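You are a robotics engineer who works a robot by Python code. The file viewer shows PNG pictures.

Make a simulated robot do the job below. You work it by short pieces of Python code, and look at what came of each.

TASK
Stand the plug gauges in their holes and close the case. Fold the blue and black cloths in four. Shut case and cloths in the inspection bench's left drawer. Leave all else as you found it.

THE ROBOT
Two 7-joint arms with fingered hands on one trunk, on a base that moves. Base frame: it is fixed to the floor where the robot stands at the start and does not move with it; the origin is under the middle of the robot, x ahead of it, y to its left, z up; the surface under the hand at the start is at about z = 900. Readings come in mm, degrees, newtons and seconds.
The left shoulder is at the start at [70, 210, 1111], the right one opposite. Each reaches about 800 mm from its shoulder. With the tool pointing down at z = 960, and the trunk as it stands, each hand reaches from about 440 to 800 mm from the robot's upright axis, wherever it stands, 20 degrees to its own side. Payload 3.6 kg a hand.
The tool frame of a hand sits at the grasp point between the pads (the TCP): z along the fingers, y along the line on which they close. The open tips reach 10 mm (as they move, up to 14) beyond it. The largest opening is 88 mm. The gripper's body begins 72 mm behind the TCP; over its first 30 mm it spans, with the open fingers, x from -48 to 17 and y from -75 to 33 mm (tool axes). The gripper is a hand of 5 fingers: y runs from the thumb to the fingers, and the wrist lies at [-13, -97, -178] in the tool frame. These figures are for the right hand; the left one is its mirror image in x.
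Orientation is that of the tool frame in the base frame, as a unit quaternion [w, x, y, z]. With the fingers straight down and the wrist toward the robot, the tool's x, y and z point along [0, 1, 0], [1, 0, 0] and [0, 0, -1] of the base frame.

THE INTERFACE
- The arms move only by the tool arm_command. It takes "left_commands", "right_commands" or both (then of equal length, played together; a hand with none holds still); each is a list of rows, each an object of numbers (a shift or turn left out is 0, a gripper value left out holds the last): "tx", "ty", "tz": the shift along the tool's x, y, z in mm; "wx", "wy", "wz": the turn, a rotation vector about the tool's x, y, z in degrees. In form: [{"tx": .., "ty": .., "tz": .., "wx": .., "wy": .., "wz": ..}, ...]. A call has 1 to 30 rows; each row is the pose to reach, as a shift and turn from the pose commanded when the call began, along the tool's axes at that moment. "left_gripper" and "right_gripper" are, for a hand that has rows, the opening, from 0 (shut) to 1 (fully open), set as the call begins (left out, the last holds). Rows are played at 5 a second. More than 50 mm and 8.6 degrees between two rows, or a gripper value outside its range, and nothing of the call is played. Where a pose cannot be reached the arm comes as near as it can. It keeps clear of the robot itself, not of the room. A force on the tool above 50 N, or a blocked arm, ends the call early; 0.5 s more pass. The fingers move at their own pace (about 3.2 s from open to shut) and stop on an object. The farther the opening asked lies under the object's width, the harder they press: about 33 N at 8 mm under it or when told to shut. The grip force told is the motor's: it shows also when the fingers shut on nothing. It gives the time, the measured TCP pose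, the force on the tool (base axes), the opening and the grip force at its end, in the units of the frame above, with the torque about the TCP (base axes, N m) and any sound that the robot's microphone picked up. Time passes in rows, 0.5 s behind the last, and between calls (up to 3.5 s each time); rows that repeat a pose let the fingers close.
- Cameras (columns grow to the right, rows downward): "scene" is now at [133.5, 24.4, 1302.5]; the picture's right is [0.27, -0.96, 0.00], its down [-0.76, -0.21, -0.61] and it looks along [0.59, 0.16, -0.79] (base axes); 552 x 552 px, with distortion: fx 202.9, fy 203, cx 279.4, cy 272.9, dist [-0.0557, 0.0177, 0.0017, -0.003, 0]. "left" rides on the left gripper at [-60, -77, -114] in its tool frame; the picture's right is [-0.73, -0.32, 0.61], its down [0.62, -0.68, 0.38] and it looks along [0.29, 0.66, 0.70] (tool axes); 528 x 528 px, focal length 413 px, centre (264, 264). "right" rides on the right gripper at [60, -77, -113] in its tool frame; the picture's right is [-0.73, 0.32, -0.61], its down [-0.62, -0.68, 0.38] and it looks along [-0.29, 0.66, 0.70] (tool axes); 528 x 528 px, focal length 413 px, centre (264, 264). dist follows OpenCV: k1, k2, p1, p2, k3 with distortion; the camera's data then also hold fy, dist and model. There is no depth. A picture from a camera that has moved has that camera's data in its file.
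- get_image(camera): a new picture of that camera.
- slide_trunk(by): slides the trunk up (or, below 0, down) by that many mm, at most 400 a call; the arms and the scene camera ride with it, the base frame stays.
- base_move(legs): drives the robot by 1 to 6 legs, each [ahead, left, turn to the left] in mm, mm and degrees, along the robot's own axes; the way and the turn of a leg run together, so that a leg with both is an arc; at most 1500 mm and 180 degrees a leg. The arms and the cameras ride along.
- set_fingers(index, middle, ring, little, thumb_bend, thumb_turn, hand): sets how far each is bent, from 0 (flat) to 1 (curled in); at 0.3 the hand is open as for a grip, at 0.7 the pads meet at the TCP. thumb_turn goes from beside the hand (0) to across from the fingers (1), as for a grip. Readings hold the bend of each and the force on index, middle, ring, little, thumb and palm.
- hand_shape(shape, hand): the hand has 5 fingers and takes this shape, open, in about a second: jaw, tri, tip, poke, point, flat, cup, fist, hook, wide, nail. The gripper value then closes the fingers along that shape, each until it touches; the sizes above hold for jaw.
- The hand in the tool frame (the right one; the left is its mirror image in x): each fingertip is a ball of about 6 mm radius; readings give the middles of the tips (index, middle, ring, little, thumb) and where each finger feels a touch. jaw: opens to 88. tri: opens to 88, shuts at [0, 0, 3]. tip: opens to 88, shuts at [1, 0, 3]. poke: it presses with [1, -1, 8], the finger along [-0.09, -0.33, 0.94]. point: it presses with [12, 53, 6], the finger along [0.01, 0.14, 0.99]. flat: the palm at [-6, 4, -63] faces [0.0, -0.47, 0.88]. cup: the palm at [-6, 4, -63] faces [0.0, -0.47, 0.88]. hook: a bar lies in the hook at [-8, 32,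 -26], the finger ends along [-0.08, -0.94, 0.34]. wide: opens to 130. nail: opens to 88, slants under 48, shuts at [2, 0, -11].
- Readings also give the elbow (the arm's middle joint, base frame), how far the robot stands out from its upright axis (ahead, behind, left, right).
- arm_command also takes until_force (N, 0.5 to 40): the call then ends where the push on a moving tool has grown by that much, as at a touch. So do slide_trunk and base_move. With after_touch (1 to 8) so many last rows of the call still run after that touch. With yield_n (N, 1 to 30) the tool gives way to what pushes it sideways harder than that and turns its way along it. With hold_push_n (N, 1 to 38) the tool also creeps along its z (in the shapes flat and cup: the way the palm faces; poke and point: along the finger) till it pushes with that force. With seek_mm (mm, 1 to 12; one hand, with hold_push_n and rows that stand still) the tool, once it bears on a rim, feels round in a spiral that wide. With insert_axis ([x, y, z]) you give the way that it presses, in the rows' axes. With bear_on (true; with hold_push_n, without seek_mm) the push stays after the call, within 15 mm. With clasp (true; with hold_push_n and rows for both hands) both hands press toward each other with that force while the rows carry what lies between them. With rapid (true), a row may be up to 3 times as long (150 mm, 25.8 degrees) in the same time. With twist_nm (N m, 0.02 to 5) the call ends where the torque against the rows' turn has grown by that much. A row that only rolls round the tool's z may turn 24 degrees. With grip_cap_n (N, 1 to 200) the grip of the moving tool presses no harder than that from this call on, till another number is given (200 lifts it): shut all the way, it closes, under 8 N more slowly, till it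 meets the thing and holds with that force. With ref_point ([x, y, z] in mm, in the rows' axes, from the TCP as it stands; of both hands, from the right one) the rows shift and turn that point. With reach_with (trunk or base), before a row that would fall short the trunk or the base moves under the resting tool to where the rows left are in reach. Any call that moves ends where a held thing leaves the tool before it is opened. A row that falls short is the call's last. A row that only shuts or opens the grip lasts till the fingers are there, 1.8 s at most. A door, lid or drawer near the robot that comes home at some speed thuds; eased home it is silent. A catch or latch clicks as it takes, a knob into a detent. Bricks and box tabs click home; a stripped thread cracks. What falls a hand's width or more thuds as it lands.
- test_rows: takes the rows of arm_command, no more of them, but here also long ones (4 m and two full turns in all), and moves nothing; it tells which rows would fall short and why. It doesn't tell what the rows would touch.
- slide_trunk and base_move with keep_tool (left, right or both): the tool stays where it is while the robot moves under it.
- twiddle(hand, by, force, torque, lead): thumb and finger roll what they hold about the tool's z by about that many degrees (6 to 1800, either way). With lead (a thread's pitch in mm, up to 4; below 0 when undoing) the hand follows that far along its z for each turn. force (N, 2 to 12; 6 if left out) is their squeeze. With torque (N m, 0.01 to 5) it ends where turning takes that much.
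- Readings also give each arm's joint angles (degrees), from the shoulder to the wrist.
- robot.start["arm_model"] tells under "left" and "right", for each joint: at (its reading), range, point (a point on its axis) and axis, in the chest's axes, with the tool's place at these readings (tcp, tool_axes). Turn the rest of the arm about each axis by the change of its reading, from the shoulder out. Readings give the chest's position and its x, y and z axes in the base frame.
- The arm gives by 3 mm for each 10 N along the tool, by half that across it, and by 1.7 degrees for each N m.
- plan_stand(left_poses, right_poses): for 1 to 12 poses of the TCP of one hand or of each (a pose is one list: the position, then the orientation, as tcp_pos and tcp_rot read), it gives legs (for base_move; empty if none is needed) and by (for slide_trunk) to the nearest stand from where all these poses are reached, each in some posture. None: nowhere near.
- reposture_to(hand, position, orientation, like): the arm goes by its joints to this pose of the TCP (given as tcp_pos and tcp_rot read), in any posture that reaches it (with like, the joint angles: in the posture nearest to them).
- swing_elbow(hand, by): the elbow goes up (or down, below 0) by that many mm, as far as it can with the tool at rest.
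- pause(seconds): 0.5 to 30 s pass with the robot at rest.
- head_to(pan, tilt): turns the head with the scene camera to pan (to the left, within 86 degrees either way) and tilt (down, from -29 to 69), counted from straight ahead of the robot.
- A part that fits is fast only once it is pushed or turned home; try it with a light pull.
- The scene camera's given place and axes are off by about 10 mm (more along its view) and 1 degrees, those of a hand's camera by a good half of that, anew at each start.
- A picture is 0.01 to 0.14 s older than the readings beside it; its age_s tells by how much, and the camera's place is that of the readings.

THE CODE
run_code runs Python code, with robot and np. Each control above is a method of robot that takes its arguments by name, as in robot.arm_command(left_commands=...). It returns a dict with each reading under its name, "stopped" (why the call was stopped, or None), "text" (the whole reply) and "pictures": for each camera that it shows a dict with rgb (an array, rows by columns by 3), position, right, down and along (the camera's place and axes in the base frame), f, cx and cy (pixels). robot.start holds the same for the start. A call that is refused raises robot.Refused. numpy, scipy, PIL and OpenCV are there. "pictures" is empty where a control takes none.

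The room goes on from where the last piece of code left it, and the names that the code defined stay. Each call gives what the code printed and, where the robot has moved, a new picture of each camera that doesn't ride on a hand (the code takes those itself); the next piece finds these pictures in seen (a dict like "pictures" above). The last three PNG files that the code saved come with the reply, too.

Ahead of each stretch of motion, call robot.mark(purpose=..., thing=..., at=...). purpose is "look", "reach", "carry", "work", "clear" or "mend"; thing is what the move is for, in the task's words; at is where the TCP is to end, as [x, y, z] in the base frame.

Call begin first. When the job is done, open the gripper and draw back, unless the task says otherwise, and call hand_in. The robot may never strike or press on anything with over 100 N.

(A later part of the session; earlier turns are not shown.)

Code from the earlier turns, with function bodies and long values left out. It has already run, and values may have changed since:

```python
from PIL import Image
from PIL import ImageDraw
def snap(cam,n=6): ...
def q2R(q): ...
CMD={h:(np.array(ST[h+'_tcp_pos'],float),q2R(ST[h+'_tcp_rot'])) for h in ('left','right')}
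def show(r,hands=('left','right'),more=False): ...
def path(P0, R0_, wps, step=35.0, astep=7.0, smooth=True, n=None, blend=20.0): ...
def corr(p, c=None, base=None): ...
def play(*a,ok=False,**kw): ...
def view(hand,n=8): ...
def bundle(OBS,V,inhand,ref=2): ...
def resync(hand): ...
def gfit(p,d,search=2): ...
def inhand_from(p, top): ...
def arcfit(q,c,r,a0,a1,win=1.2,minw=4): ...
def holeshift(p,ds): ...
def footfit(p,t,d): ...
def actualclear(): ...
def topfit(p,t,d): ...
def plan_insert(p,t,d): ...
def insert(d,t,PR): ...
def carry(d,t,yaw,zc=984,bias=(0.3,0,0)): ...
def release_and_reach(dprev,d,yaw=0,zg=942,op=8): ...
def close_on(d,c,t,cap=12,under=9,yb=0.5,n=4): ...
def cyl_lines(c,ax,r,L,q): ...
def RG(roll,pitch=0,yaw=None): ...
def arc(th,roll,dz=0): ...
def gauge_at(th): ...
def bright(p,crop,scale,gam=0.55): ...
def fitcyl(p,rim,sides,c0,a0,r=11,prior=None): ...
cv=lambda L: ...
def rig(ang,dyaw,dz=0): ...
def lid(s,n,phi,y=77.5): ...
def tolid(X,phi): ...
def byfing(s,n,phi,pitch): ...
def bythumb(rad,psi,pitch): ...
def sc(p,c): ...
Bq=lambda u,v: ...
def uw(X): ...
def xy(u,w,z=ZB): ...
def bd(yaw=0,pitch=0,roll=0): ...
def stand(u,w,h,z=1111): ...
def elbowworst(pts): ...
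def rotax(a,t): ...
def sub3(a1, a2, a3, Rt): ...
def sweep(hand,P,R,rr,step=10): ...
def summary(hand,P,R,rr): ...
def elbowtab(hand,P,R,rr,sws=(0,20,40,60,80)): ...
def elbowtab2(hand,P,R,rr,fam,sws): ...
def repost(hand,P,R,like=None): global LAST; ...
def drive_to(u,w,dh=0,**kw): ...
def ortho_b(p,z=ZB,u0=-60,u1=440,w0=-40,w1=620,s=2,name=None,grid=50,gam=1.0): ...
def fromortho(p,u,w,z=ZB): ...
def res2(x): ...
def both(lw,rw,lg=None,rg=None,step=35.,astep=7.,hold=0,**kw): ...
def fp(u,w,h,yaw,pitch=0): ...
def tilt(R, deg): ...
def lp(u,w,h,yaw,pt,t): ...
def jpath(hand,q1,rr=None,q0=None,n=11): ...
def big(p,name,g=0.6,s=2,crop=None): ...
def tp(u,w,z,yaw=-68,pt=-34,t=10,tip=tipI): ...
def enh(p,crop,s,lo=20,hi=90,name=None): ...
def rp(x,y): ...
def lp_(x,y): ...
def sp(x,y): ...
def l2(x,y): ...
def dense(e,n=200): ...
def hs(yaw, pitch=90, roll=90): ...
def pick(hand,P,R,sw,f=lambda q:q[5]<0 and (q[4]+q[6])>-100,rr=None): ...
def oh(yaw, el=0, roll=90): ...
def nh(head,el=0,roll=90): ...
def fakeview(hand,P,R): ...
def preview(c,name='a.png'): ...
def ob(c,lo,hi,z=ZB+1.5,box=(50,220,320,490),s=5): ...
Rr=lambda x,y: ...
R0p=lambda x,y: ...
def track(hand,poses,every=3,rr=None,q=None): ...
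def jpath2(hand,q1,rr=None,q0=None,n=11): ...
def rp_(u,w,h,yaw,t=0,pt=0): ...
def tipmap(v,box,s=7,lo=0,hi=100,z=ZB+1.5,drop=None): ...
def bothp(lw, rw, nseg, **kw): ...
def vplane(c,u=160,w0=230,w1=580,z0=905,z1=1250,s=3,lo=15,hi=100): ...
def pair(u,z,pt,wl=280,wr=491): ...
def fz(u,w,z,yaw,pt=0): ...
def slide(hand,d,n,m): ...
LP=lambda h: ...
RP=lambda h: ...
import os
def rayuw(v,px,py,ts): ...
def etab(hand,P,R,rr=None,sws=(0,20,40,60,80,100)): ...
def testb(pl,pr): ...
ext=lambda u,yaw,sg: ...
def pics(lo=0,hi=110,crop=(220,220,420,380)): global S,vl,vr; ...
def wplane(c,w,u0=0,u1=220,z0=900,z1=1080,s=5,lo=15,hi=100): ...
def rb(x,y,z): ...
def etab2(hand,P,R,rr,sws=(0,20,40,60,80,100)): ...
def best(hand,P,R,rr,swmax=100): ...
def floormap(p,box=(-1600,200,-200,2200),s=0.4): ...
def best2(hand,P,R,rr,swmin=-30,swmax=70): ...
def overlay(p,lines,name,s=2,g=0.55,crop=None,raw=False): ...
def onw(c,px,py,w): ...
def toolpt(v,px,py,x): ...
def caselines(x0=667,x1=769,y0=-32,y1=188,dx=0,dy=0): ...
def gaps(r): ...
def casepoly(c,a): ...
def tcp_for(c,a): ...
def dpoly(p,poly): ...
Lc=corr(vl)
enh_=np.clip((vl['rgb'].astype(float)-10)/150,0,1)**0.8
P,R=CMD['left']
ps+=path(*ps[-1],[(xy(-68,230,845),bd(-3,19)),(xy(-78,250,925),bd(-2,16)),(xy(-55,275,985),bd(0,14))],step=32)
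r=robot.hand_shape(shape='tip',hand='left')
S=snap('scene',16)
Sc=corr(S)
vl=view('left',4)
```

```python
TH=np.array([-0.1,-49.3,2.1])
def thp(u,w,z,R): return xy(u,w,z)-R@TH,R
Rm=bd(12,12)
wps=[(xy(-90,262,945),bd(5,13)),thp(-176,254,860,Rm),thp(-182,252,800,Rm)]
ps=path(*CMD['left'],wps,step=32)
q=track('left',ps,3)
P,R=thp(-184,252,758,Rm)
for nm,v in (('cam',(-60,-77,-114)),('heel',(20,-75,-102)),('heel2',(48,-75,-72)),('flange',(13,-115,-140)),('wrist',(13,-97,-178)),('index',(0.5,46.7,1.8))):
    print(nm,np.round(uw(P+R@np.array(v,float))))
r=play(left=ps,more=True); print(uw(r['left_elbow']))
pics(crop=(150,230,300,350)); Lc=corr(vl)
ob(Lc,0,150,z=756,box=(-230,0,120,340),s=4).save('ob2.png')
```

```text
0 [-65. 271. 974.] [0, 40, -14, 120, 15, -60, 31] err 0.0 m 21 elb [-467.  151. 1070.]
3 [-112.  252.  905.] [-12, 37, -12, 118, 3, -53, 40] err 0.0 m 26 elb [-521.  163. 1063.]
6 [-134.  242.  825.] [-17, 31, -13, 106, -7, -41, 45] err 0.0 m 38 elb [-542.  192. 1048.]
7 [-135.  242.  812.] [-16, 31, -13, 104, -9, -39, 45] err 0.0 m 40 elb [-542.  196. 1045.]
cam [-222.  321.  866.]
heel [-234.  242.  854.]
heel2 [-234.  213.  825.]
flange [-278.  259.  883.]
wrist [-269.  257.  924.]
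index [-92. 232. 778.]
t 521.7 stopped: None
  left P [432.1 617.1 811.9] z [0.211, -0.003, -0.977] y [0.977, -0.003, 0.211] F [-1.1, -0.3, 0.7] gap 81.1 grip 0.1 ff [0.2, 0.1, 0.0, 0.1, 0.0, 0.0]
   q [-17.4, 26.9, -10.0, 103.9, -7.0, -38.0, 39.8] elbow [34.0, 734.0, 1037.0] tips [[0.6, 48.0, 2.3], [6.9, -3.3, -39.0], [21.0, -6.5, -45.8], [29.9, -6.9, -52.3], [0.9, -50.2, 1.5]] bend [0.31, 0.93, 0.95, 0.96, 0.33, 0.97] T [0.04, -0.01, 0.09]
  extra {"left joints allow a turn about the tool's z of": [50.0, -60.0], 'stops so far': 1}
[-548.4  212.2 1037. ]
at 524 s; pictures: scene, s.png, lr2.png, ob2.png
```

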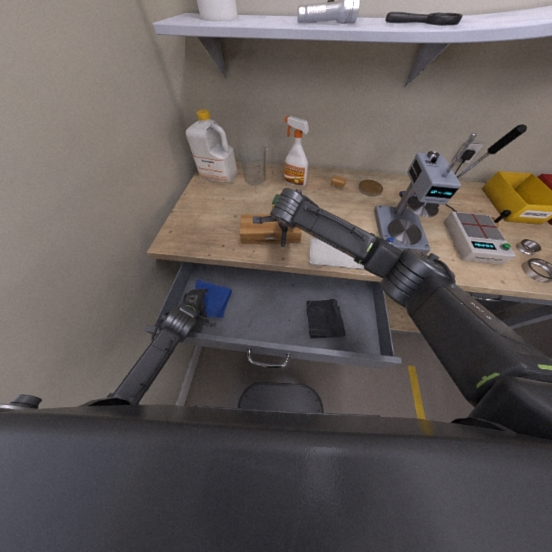

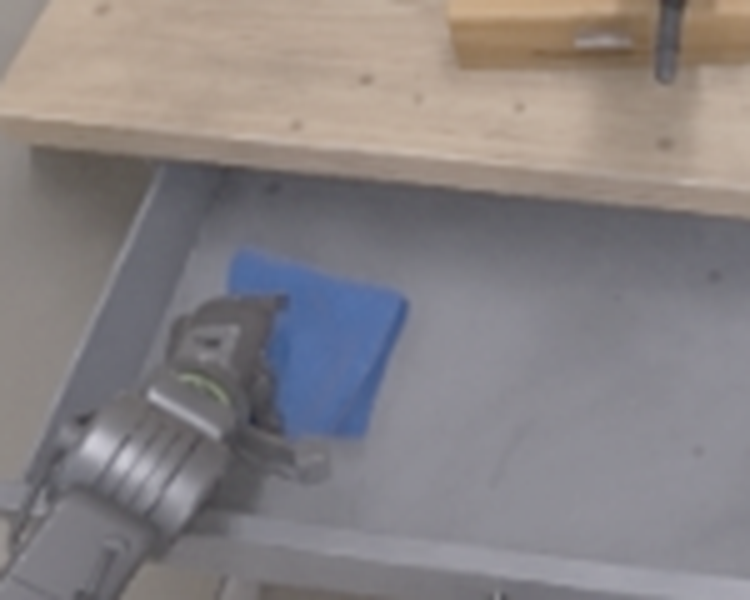

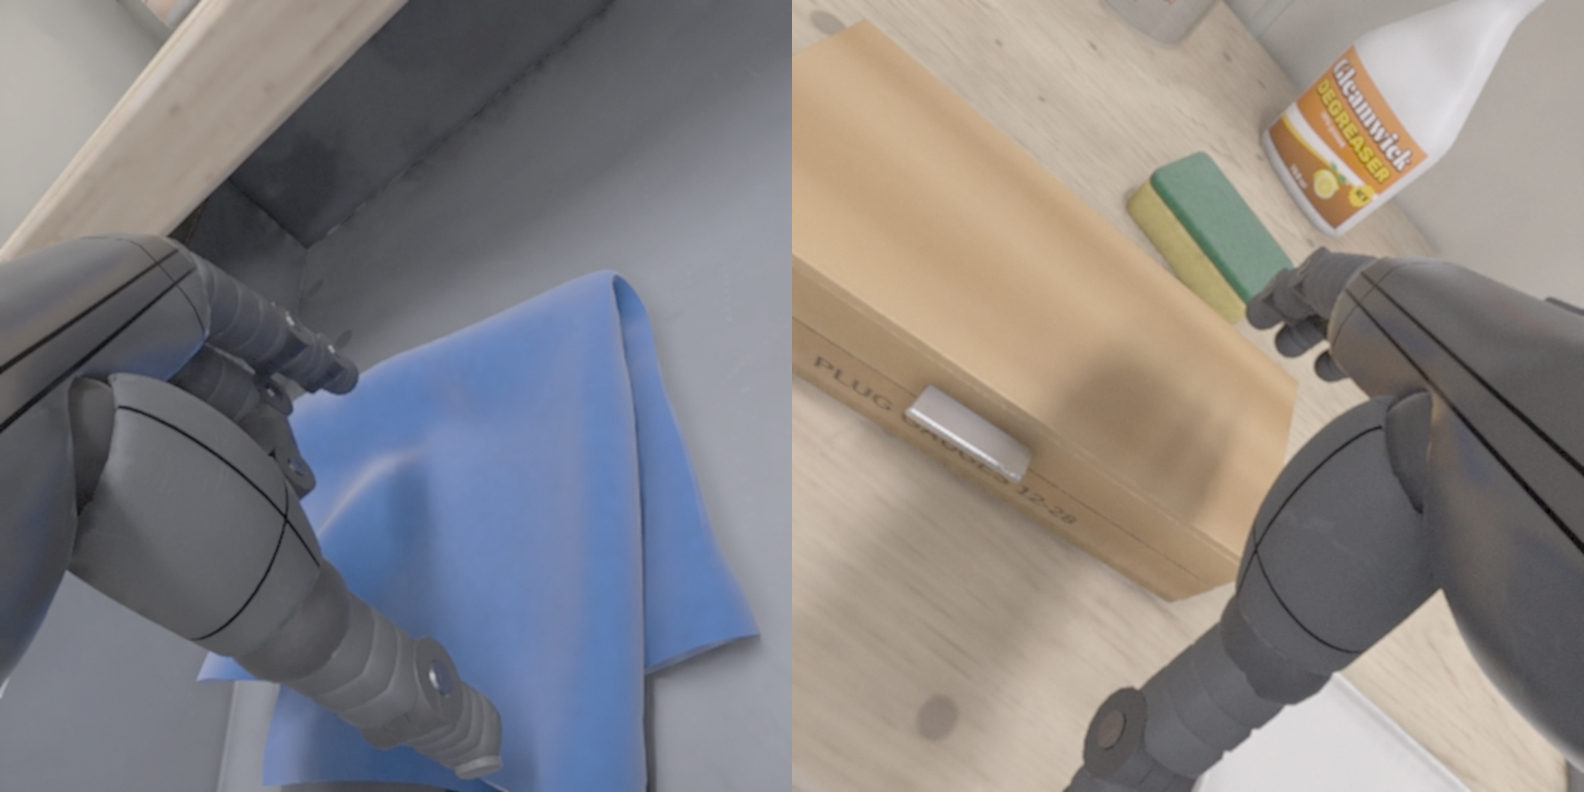

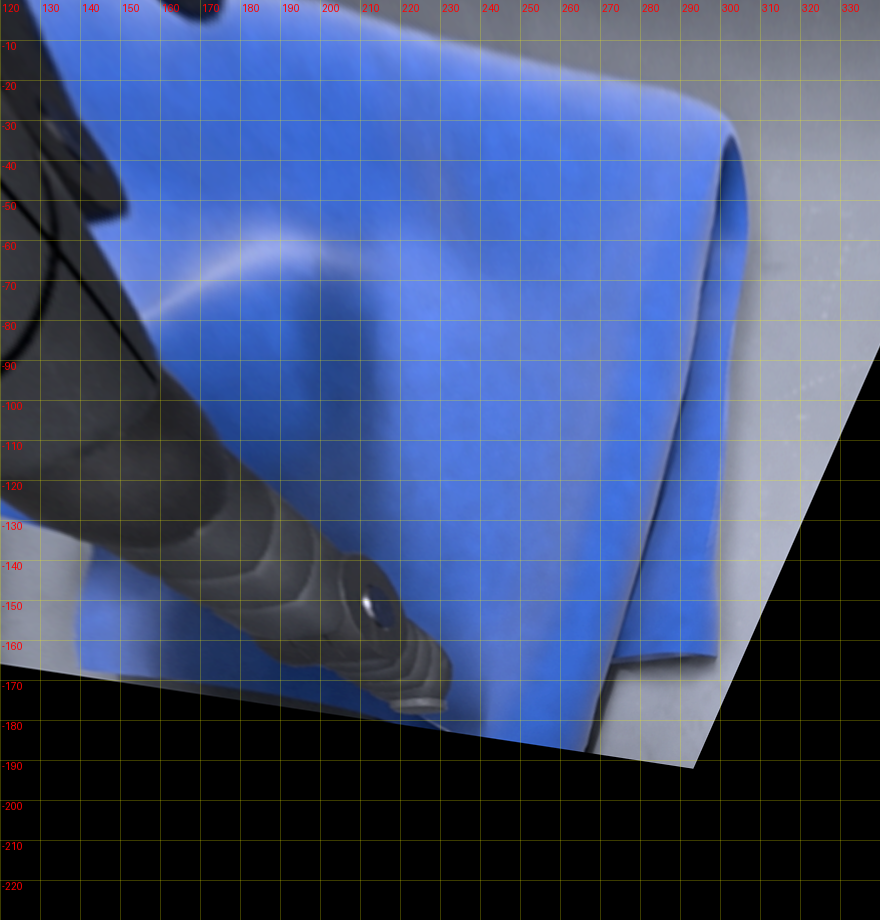

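```python
TH=np.array([0.9,-50.2,1.5]); Rm=bd(12,11)
ps=path(*CMD['left'],[thp(-182,254,776,Rm)],step=14)+[thp(-182,254,z,Rm) for z in (771,767,763,760,757,754,751)]
r=play(left=ps,until_force=3,ok=True,more=True)
T=np.array(r['left_tcp_pos'])+q2R(r['left_tcp_rot'])@np.array(r['left_fingertips'][4]); print(uw(T))
if r['stopped'] and r['left_finger forces'][4]>1:
    P,R=CMD['left']
    d=xy(3,20,0)-xy(0,0,0)
    ps=[(P+d*t,R) for t in (0.1,0.28,0.46,0.64,0.82,1.0)]
    r=play(left=ps,hold_push_n=3.5,more=True)
    T=np.array(r['left_tcp_pos'])+q2R(r['left_tcp_rot'])@np.array(r['left_fingertips'][4]); print(uw(T))
pics(crop=(150,230,300,350)); Lc=corr(vl); Sc=corr(S)
ob(Sc,0,150,z=758,box=(-260,0,100,380),s=4).save('ob.png')
```

```text
t 529.4 stopped: stopped in row 10 (left hand): the force on the tool changed by as much as was asked; the commanded pose now lies on the row's line, as far along as the tool got
  left P [432.9 614.3 769.6] z [0.187, -0.004, -0.982] y [0.982, -0.002, 0.187] F [-0.6, -0.4, 2.6] gap 81.0 grip 0.1 ff [0.0, 0.0, 0.0, 0.0, 0.0, 0.0]
   q [-14.6, 23.7, -11.3, 94.3, -9.1, -32.6, 39.6] elbow [42.0, 715.9, 1028.0] tips [[0.6, 48.0, 2.3], [6.9, -3.3, -39.0], [21.0, -6.5, -45.8], [29.9, -6.9, -52.3], [0.9, -50.2, 1.5]] bend [0.31, 0.93, 0.95, 0.96, 0.33, 0.97] T [-0.01, 0.09, 0.06]
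  extra {"left joints allow a turn about the tool's z of": [50.0, -40.0], 'stops so far': 1, 'stopped in row 10 (left hand)': "the force on the tool changed by as much as was asked; the commanded pose now lies on the row's line, as far along as the tool got"}
[-181.4  254.3  758.7]
at 532 s; pictures: scene, s.png, lr2.png, ob.png
```

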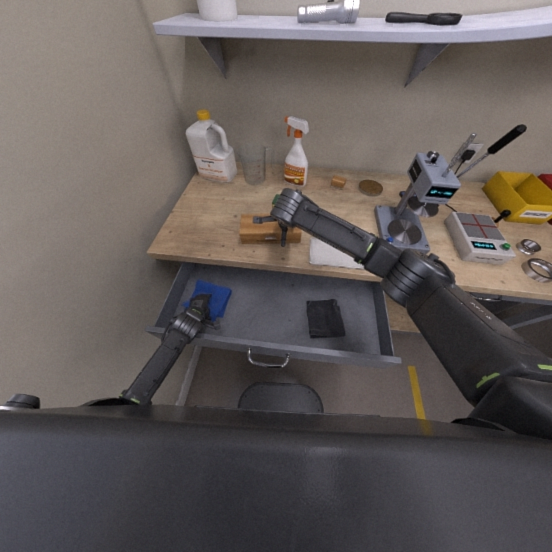

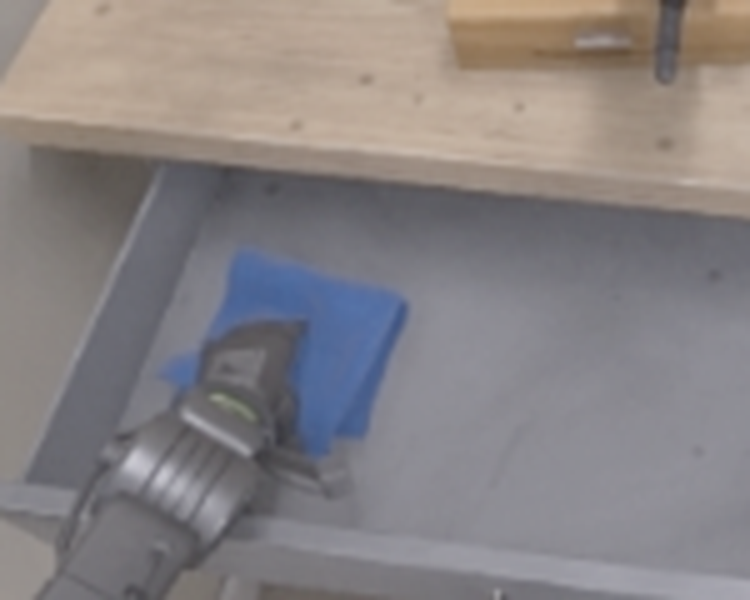

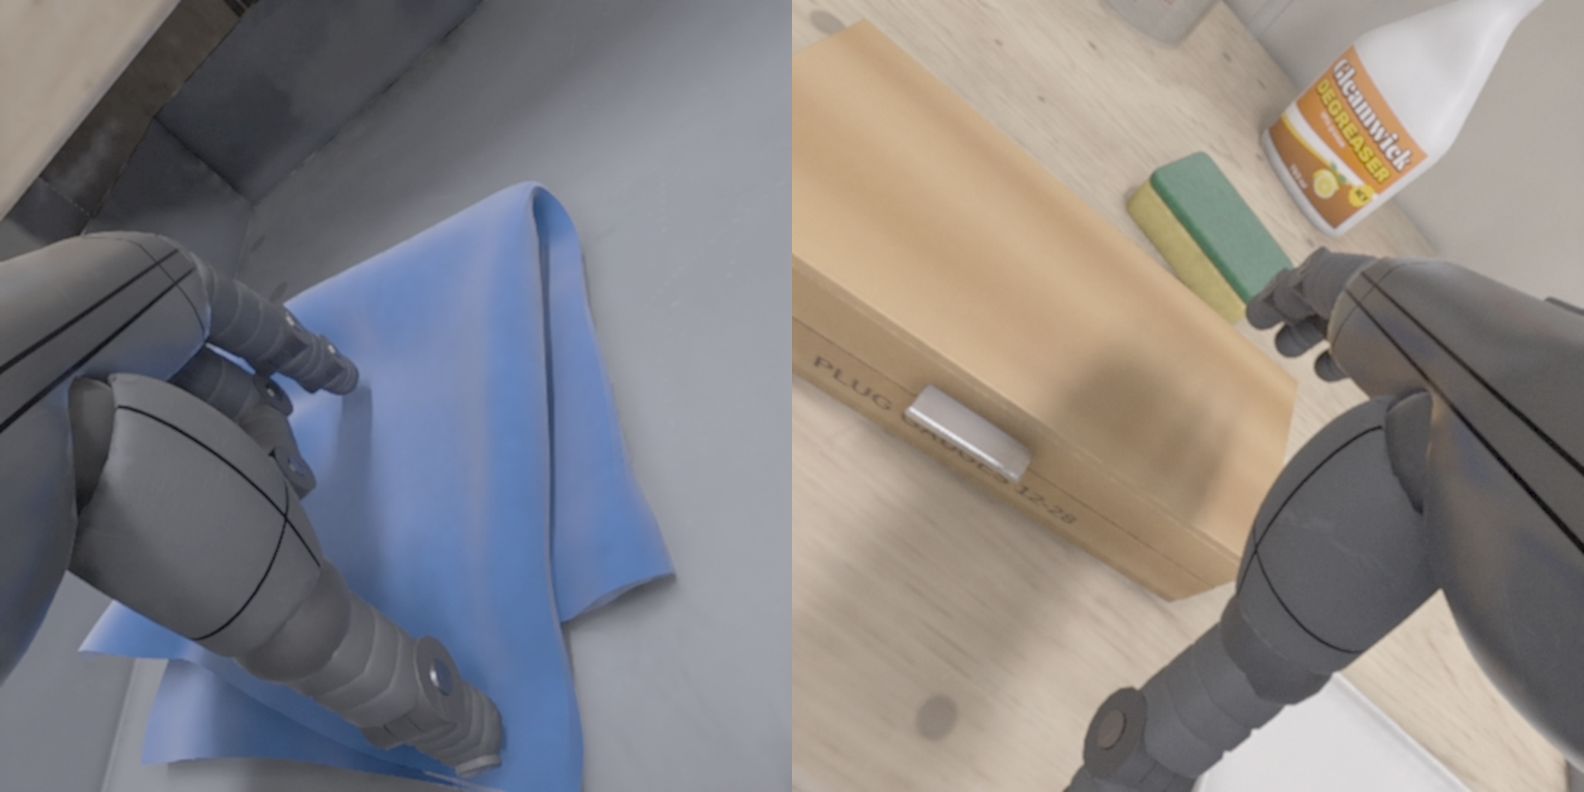

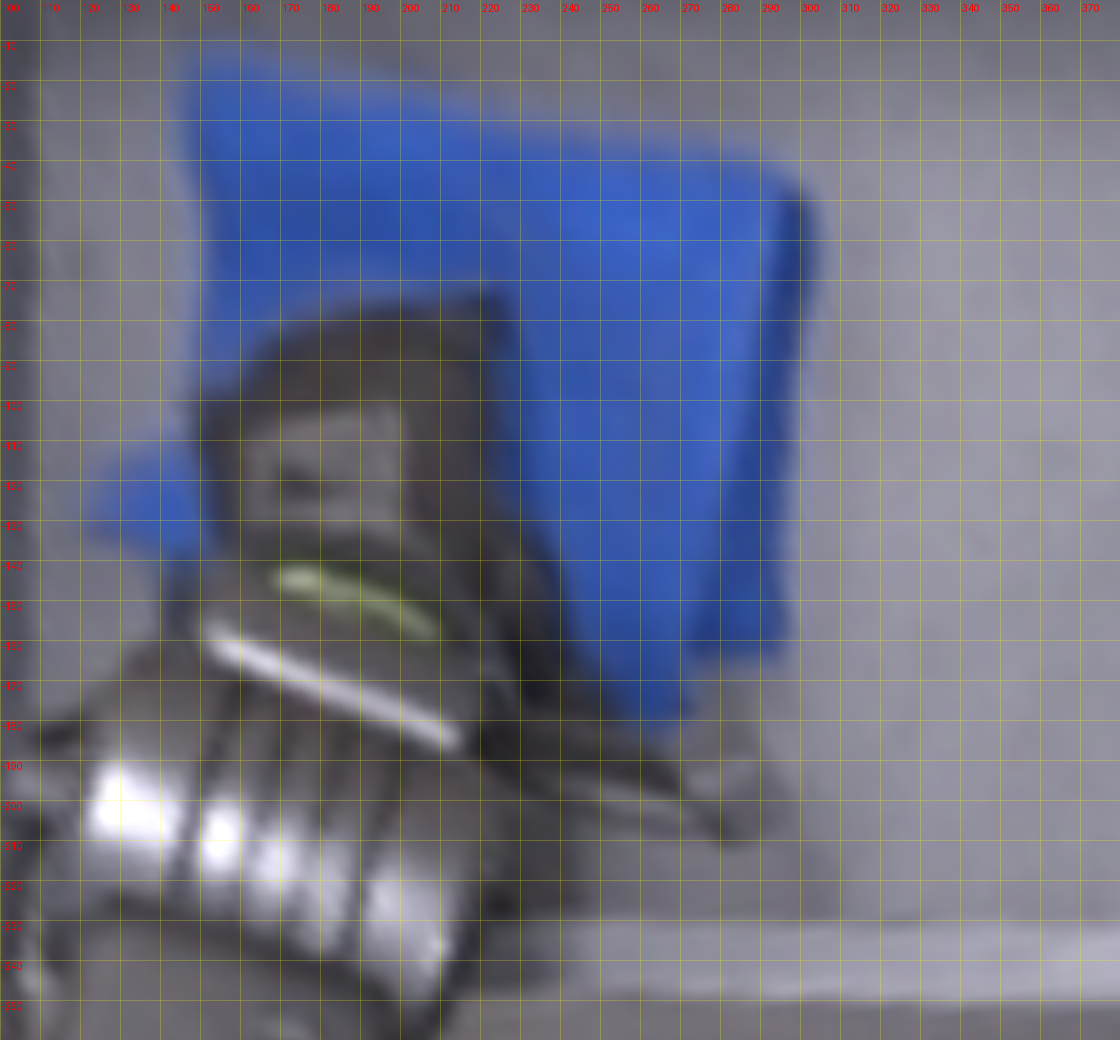

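```python
P,R=CMD['left']
d=xy(3,20,0)-xy(0,0,0)
ps=[(P+d*t,R) for t in (0.1,0.28,0.46,0.64,0.82,1.0)]
r=play(left=ps,hold_push_n=3.5,more=True)
T=np.array(r['left_tcp_pos'])+q2R(r['left_tcp_rot'])@np.array(r['left_fingertips'][4]); print(uw(T))
pics(crop=(150,230,300,350)); Lc=corr(vl); Sc=corr(S)
ob(Lc,0,150,z=756,box=(-230,0,120,340),s=4).save('ob2.png')
```

```text
t 535.8 stopped: None
  left P [431.8 593.8 768.7] z [0.189, -0.003, -0.982] y [0.982, -0.003, 0.189] F [-0.7, 0.1, 2.6] gap 75.4 grip 0.0 ff [0.0, 0.1, 0.1, 0.0, 0.0, 0.1]
   q [-14.1, 20.5, -11.8, 94.5, -11.9, -33.8, 39.3] elbow [41.0, 700.0, 1022.0] tips [[0.6, 48.0, 2.3], [6.9, -3.3, -39.0], [21.0, -6.5, -45.8], [29.9, -6.9, -52.3], [-0.8, -44.2, 1.0]] bend [0.31, 0.93, 0.95, 0.96, 0.38, 0.98] T [0.07, 0.09, 0.04]
  extra {"left joints allow a turn about the tool's z of": [50.0, -40.0], 'stops so far': 1}
[-172.1  275.   759.4]
at 539 s; pictures: scene, s.png, lr2.png, ob2.png
```

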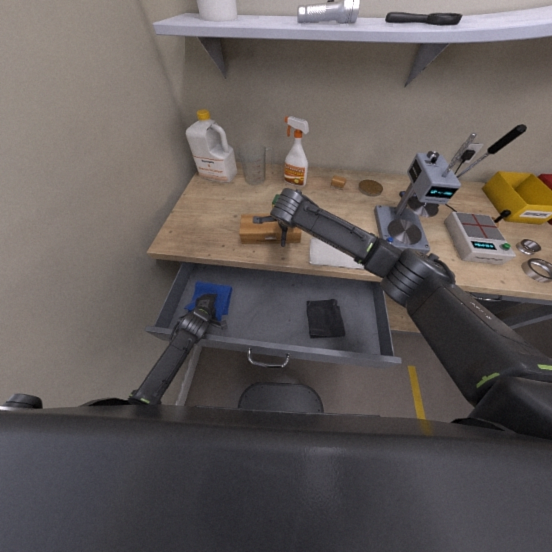

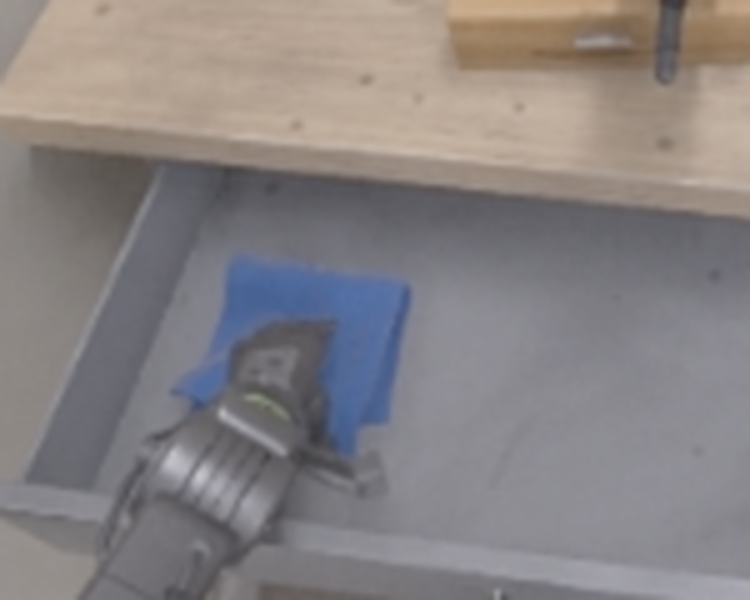

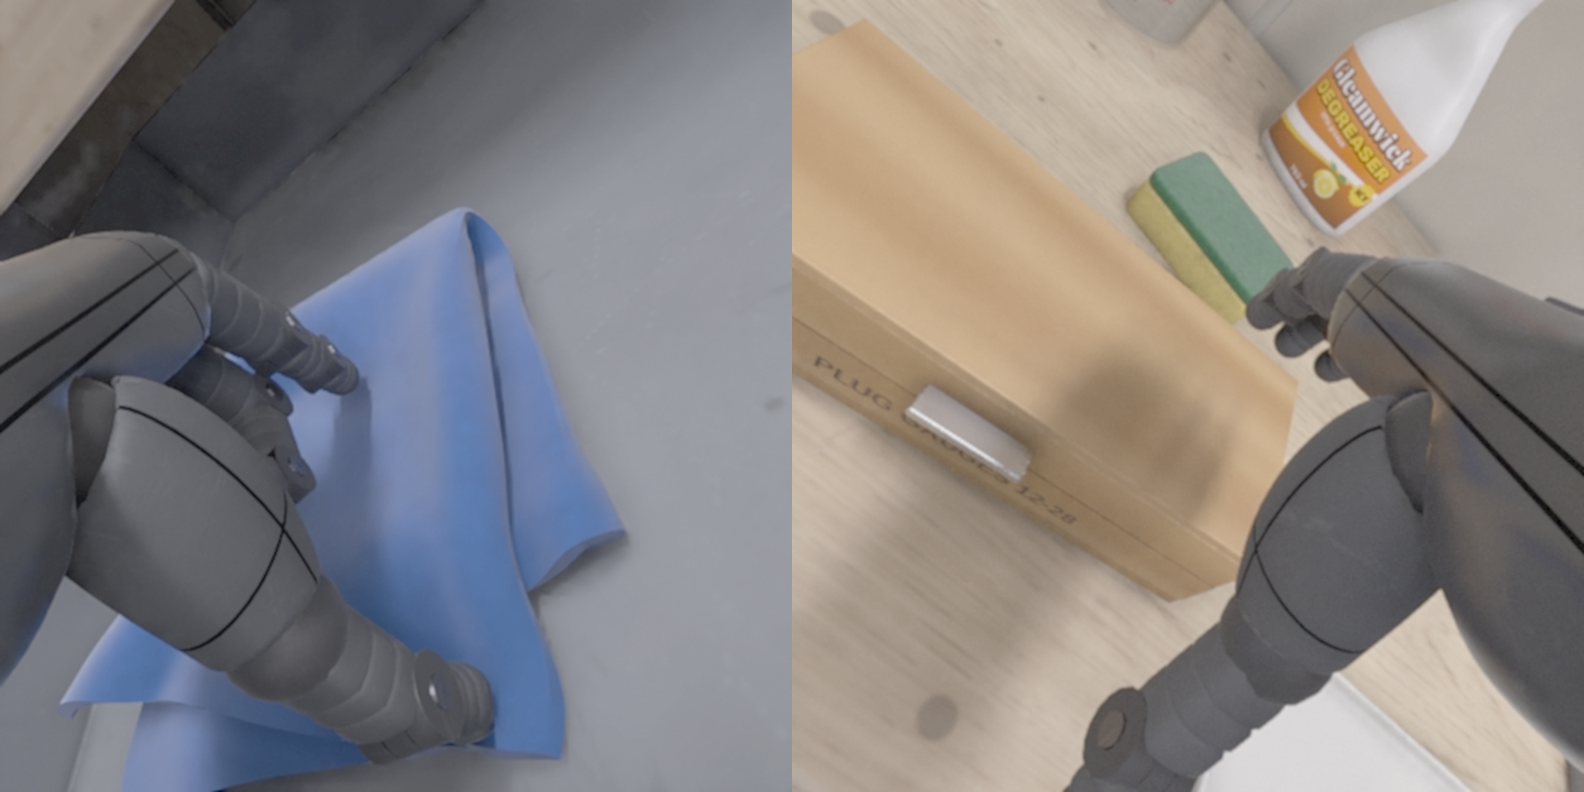

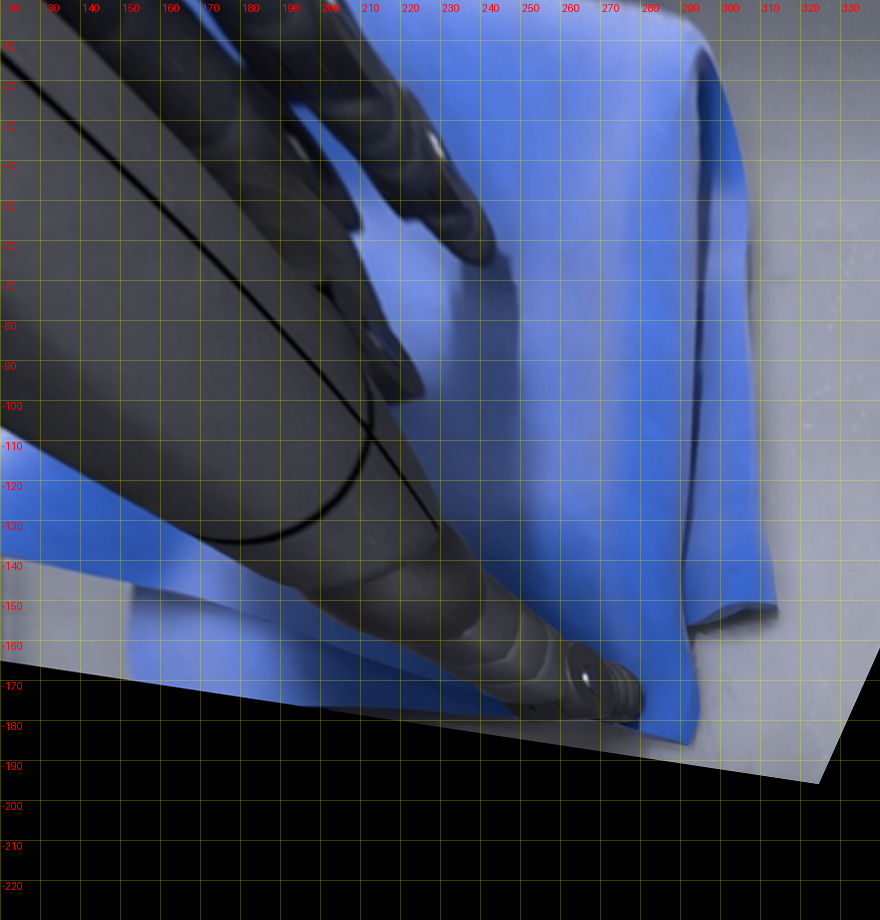

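```python
P,R=CMD['left']
Rs=bd(22,0)
mid=xy(-120,294,795)
ps=[(P+np.array([0,0,6.]),R),(P+np.array([0,0,18.]),R)]
ps+=path(*ps[-1],[(mid,Rs)],step=14,astep=4)
track('left',ps,3)
r=play(left=ps[:2],quiet=True) if False else None
r=play(left=ps+[ps[-1]],lg=0.42,more=True)
pics(crop=(150,230,300,350)); Lc=corr(vl); Sc=corr(S)
ob(Lc,0,150,z=756,box=(-230,0,120,340),s=4).save('ob2.png')
```

```text
0 [-130.  265.  775.] [-14, 21, -12, 95, -11, -35, 40] err 0.0 m 44 elb [-534.  240. 1023.]
3 [-126.  276.  790.] [-12, 20, -13, 99, -10, -46, 40] err 0.0 m 35 elb [-523.  245. 1020.]
6 [-120.  294.  795.] [-7, 16, -14, 99, -10, -58, 41] err 0.0 m 23 elb [-500.  265. 1012.]
t 542.5 stopped: None
  left P [435.6 563.4 794.2] z [0.003, 0.003, -1.0] y [0.986, 0.168, 0.003] F [-0.1, -0.3, 0.0] gap 37.7 grip 0.1 ff [0.0, 0.0, 0.1, 0.0, 0.0, 0.1]
   q [-8.1, 14.4, -12.3, 99.5, -10.5, -57.8, 39.2] elbow [65.0, 665.0, 1010.0] tips [[-0.1, 23.6, 3.4], [6.9, -3.3, -39.0], [21.0, -6.2, -46.7], [29.9, -6.9, -52.3], [0.1, -25.3, 2.7]] bend [0.53, 0.93, 0.95, 0.96, 0.53, 1.0] T [0.04, 0.03, 0.04]
  extra {"left joints allow a turn about the tool's z of": [230.0, -50.0], 'stops so far': 1}
at 543 s; pictures: scene, s.png, lr2.png, ob2.png
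```

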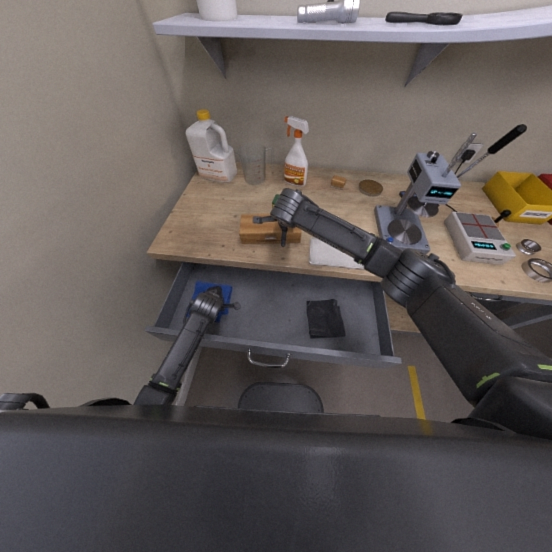

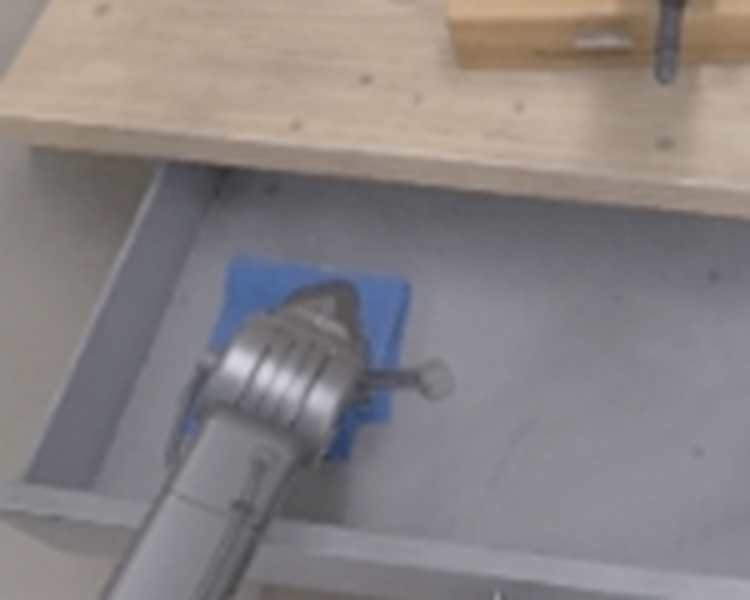

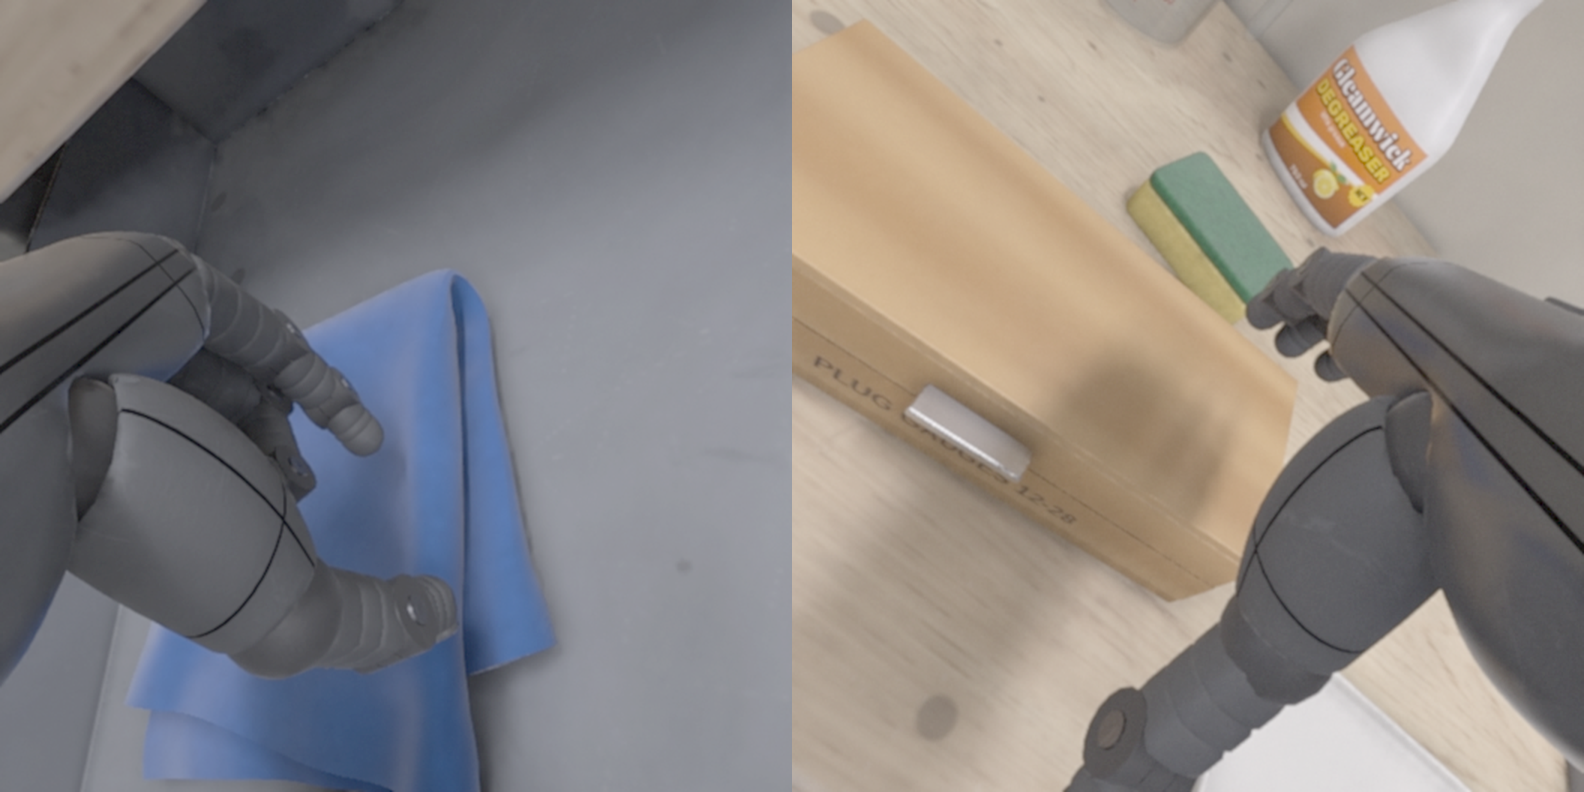

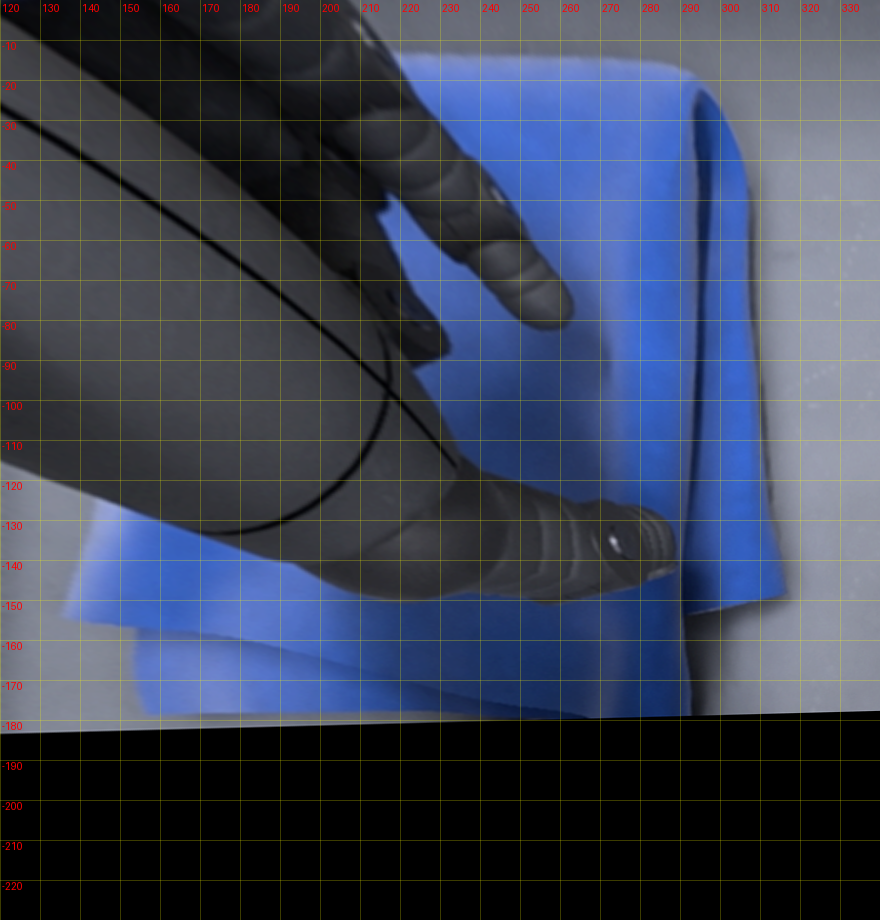

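```python
Rs=bd(27,0); C=xy(-117.5,295.5,0)
ps=path(*CMD['left'],[(C+[0,0,773],Rs)],step=12,astep=3)+[(C+[0,0,z],Rs) for z in (769,766,763,760,757,754)]
r=play(left=ps,until_force=3.5,ok=True,more=True)
print(uw(np.array(r['left_tcp_pos'])))
vl=view('left',4); a=big(vl,'a.png',0.5,1.5)
if r['stopped']:
    P,R=CMD['left']
    r=play(left=slide('left',13,9,6),lg=0.82,hold_push_n=4.5,more=True); gaps(r)
    print(uw(np.array(r['left_tcp_pos'])))
pics(crop=(150,230,300,350)); Lc=corr(vl); Sc=corr(S); os.remove('s.png')
ob(Lc,0,150,z=756,box=(-230,0,120,340),s=4).save('ob2.png')
```

```text
t 544.7 stopped: stopped in row 7 (left hand): the force on the tool changed by as much as was asked; the commanded pose now lies on the row's line, as far along as the tool got
  left P [438.4 561.3 766.7] z [0.012, -0.001, -1.0] y [0.968, 0.251, 0.011] F [-1.6, -0.8, 3.8] gap 35.4 grip 0.1 ff [0.0, 0.0, 0.0, 0.0, 0.0, 0.0]
   q [-6.2, 13.5, -14.7, 92.5, -15.8, -54.9, 48.5] elbow [73.0, 658.0, 1008.0] tips [[-0.3, 24.4, 3.9], [7.8, -3.6, -40.2], [21.0, -6.2, -46.7], [29.9, -6.9, -52.3], [0.1, -25.3, 2.7]] bend [0.53, 0.93, 0.95, 0.96, 0.53, 1.0] T [0.06, -0.12, 0.03]
  extra {"left joints allow a turn about the tool's z of": [220.0, -50.0], 'stops so far': 1, 'stopped in row 7 (left hand)': "the force on the tool changed by as much as was asked; the commanded pose now lies on the row's line, as far along as the tool got"}
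[-116.7  295.5  766.7]
t 546.7 stopped: None
  left P [451.  564.9 764.5] z [0.008, 0.001, -1.0] y [0.968, 0.251, 0.008] F [0.4, -0.2, 4.4] gap 70.2 grip 0.0 ff [0.0, 0.0, 0.1, 0.0, 0.0, 0.0]
   q [-4.0, 13.6, -14.5, 89.8, -14.8, -54.2, 47.8] elbow [85.0, 657.0, 1008.0] tips [[0.0, 42.0, 3.4], [7.8, -3.6, -40.2], [21.0, -6.2, -46.7], [29.9, -6.9, -52.3], [0.6, -43.3, 2.4]] bend [0.37, 0.93, 0.95, 0.96, 0.37, 0.99] T [0.07, -0.25, 0.01]
  extra {'left_mean force': [0.41, -0.07, 3.99], 'right_mean force': [0.02, -1.1, 0.0], "left joints allow a turn about the tool's z of": [160.0, -60.0], 'stops so far': 1}
left 85.3 58.7
right 141.3 141.6
[-105.1  289.3  764.5]
at 547 s; pictures: scene, a.png, lr2.png, ob2.png
```

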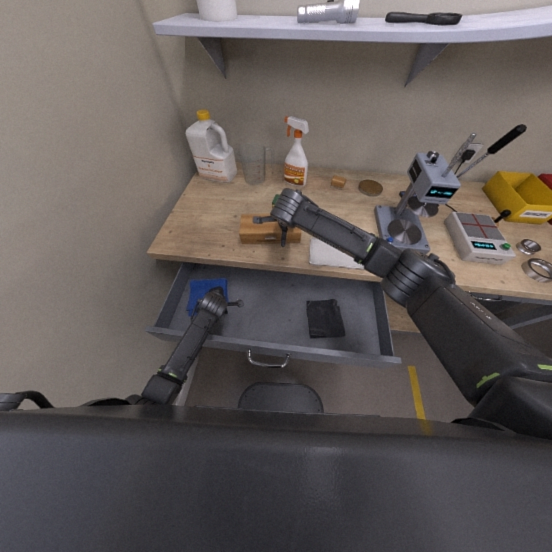

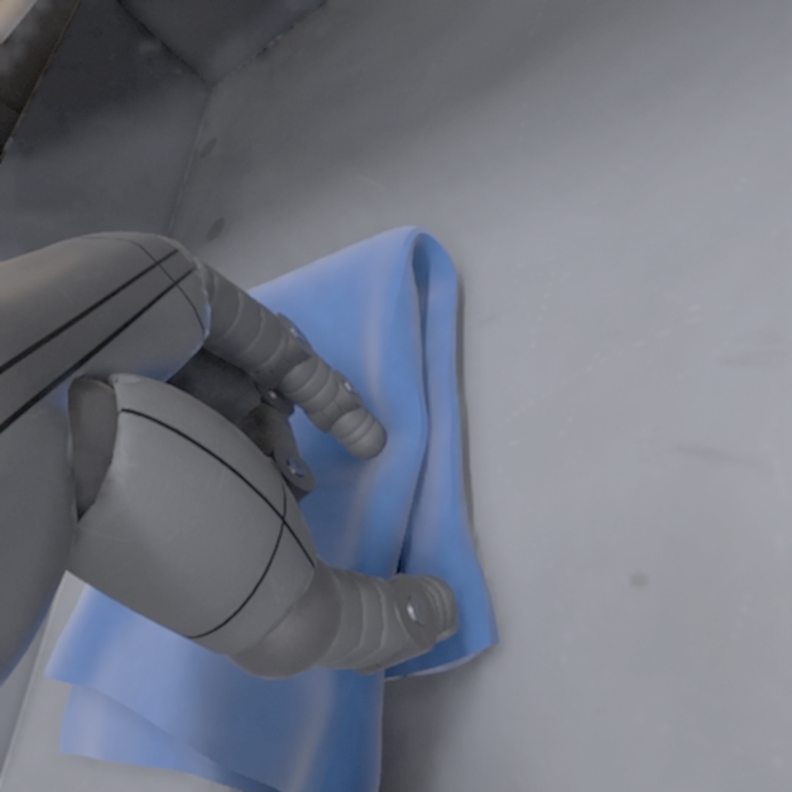

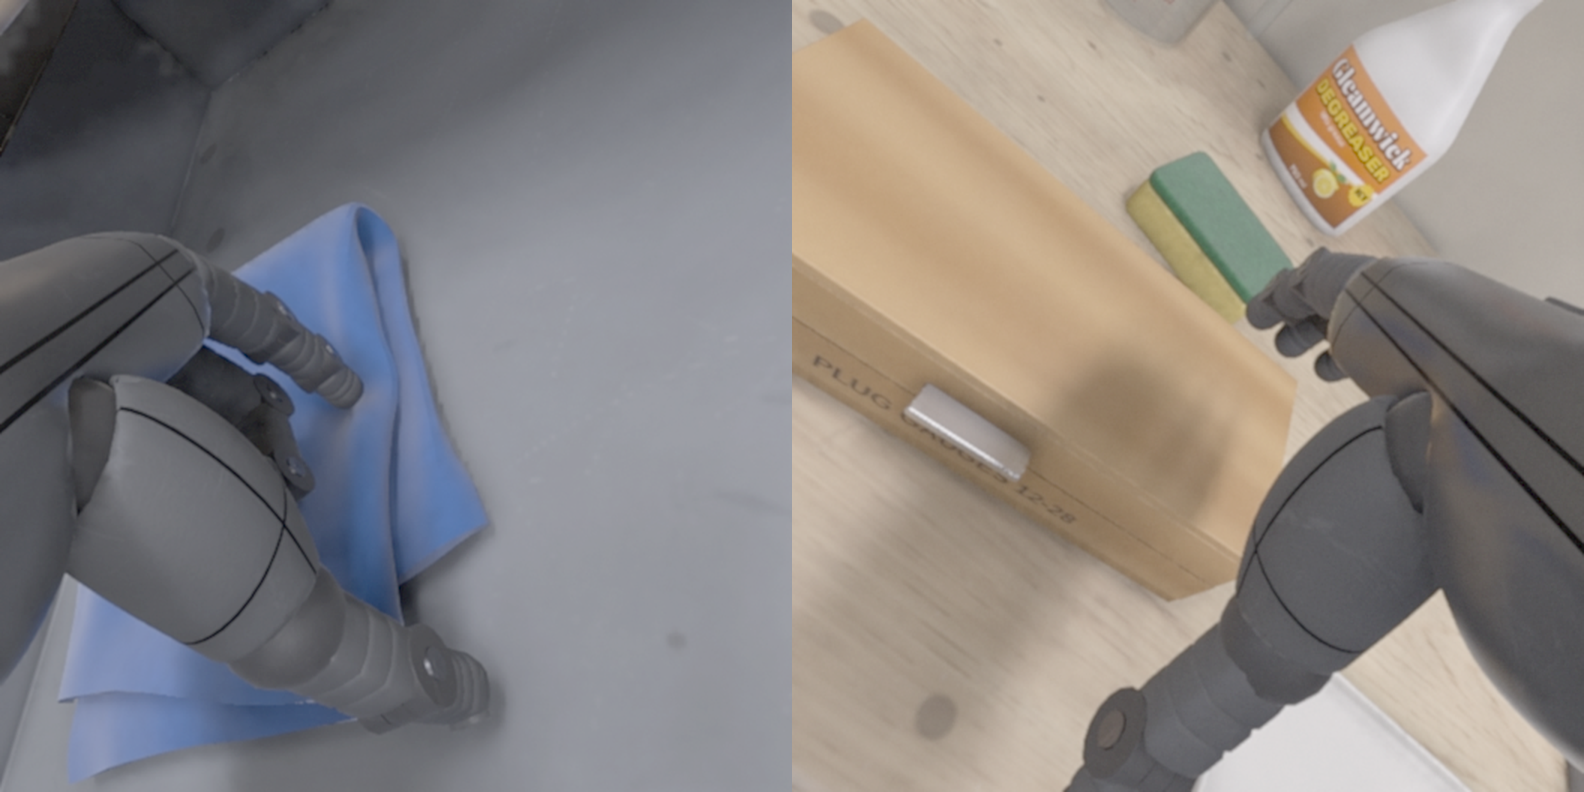

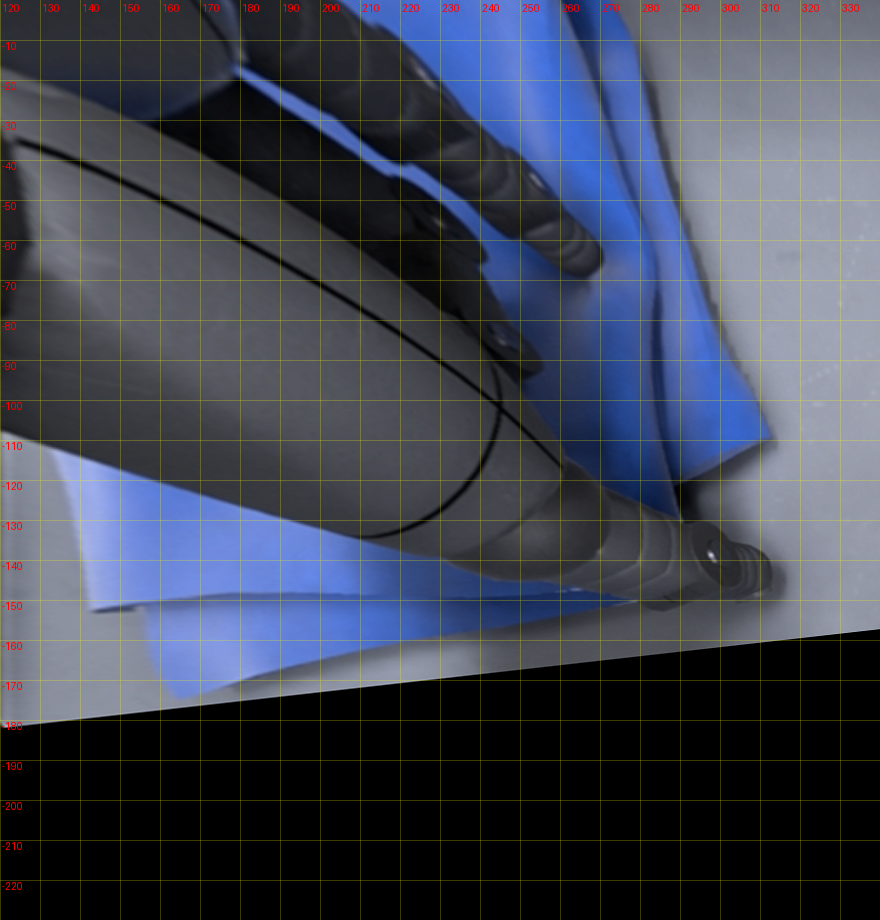

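```python
P,R=CMD['left']
Rs=bd(32,7); THv=np.array([0.1,-25.3,2.7])
def thq(z): return xy(-102.5,300.5,z)-Rs@THv,Rs
ps=[(P+np.array([0,0,7.]),R),(P+np.array([0,0,15.]),R)]
ps+=path(*ps[-1],[thq(778)],n=4)+[thq(777)]
r=play(left=ps,lg=0.42,more=True)
vl=view('left',4); Lc=corr(vl)
im=ob(Lc,0,150,z=756,box=(-200,40,120,340),s=4)
d=ImageDraw.Draw(im)
for k in (0,4):
    T=uw(np.array(r['left_tcp_pos'])+q2R(r['left_tcp_rot'])@np.array(r['left_fingertips'][k])); print(T)
    x,y=(T[1]-120)*4,(40-T[0])*4; d.ellipse([x-24,y-24,x+24,y+24],outline=(255,0,0))
im.save('ob2.png'); big(vl,'a.png',0.5,1.5)
```

```text
t 548.5 stopped: None
  left P [474.5 561.7 780.7] z [0.111, 0.047, -0.993] y [0.933, 0.34, 0.12] F [-0.9, -0.3, 0.5] gap 35.2 grip 0.1 ff [0.0, 0.1, 0.1, 0.0, 0.0, 0.0]
   q [-1.7, 12.3, -16.8, 88.7, -25.4, -55.4, 58.5] elbow [95.0, 647.0, 1008.0] tips [[0.0, 23.8, 3.7], [7.8, -3.6, -40.2], [20.7, -5.8, -45.6], [31.3, -7.5, -51.9], [-0.2, -26.2, 2.9]] bend [0.53, 0.93, 0.95, 0.97, 0.53, 1.0] T [0.01, -0.02, 0.04]
  extra {"left joints allow a turn about the tool's z of": [70.0, -50.0], 'stops so far': 1}
[-61.1 274.6 779.9]
[-103.1  301.4  774.7]
at 548 s; pictures: scene, ob2.png, a.png
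```

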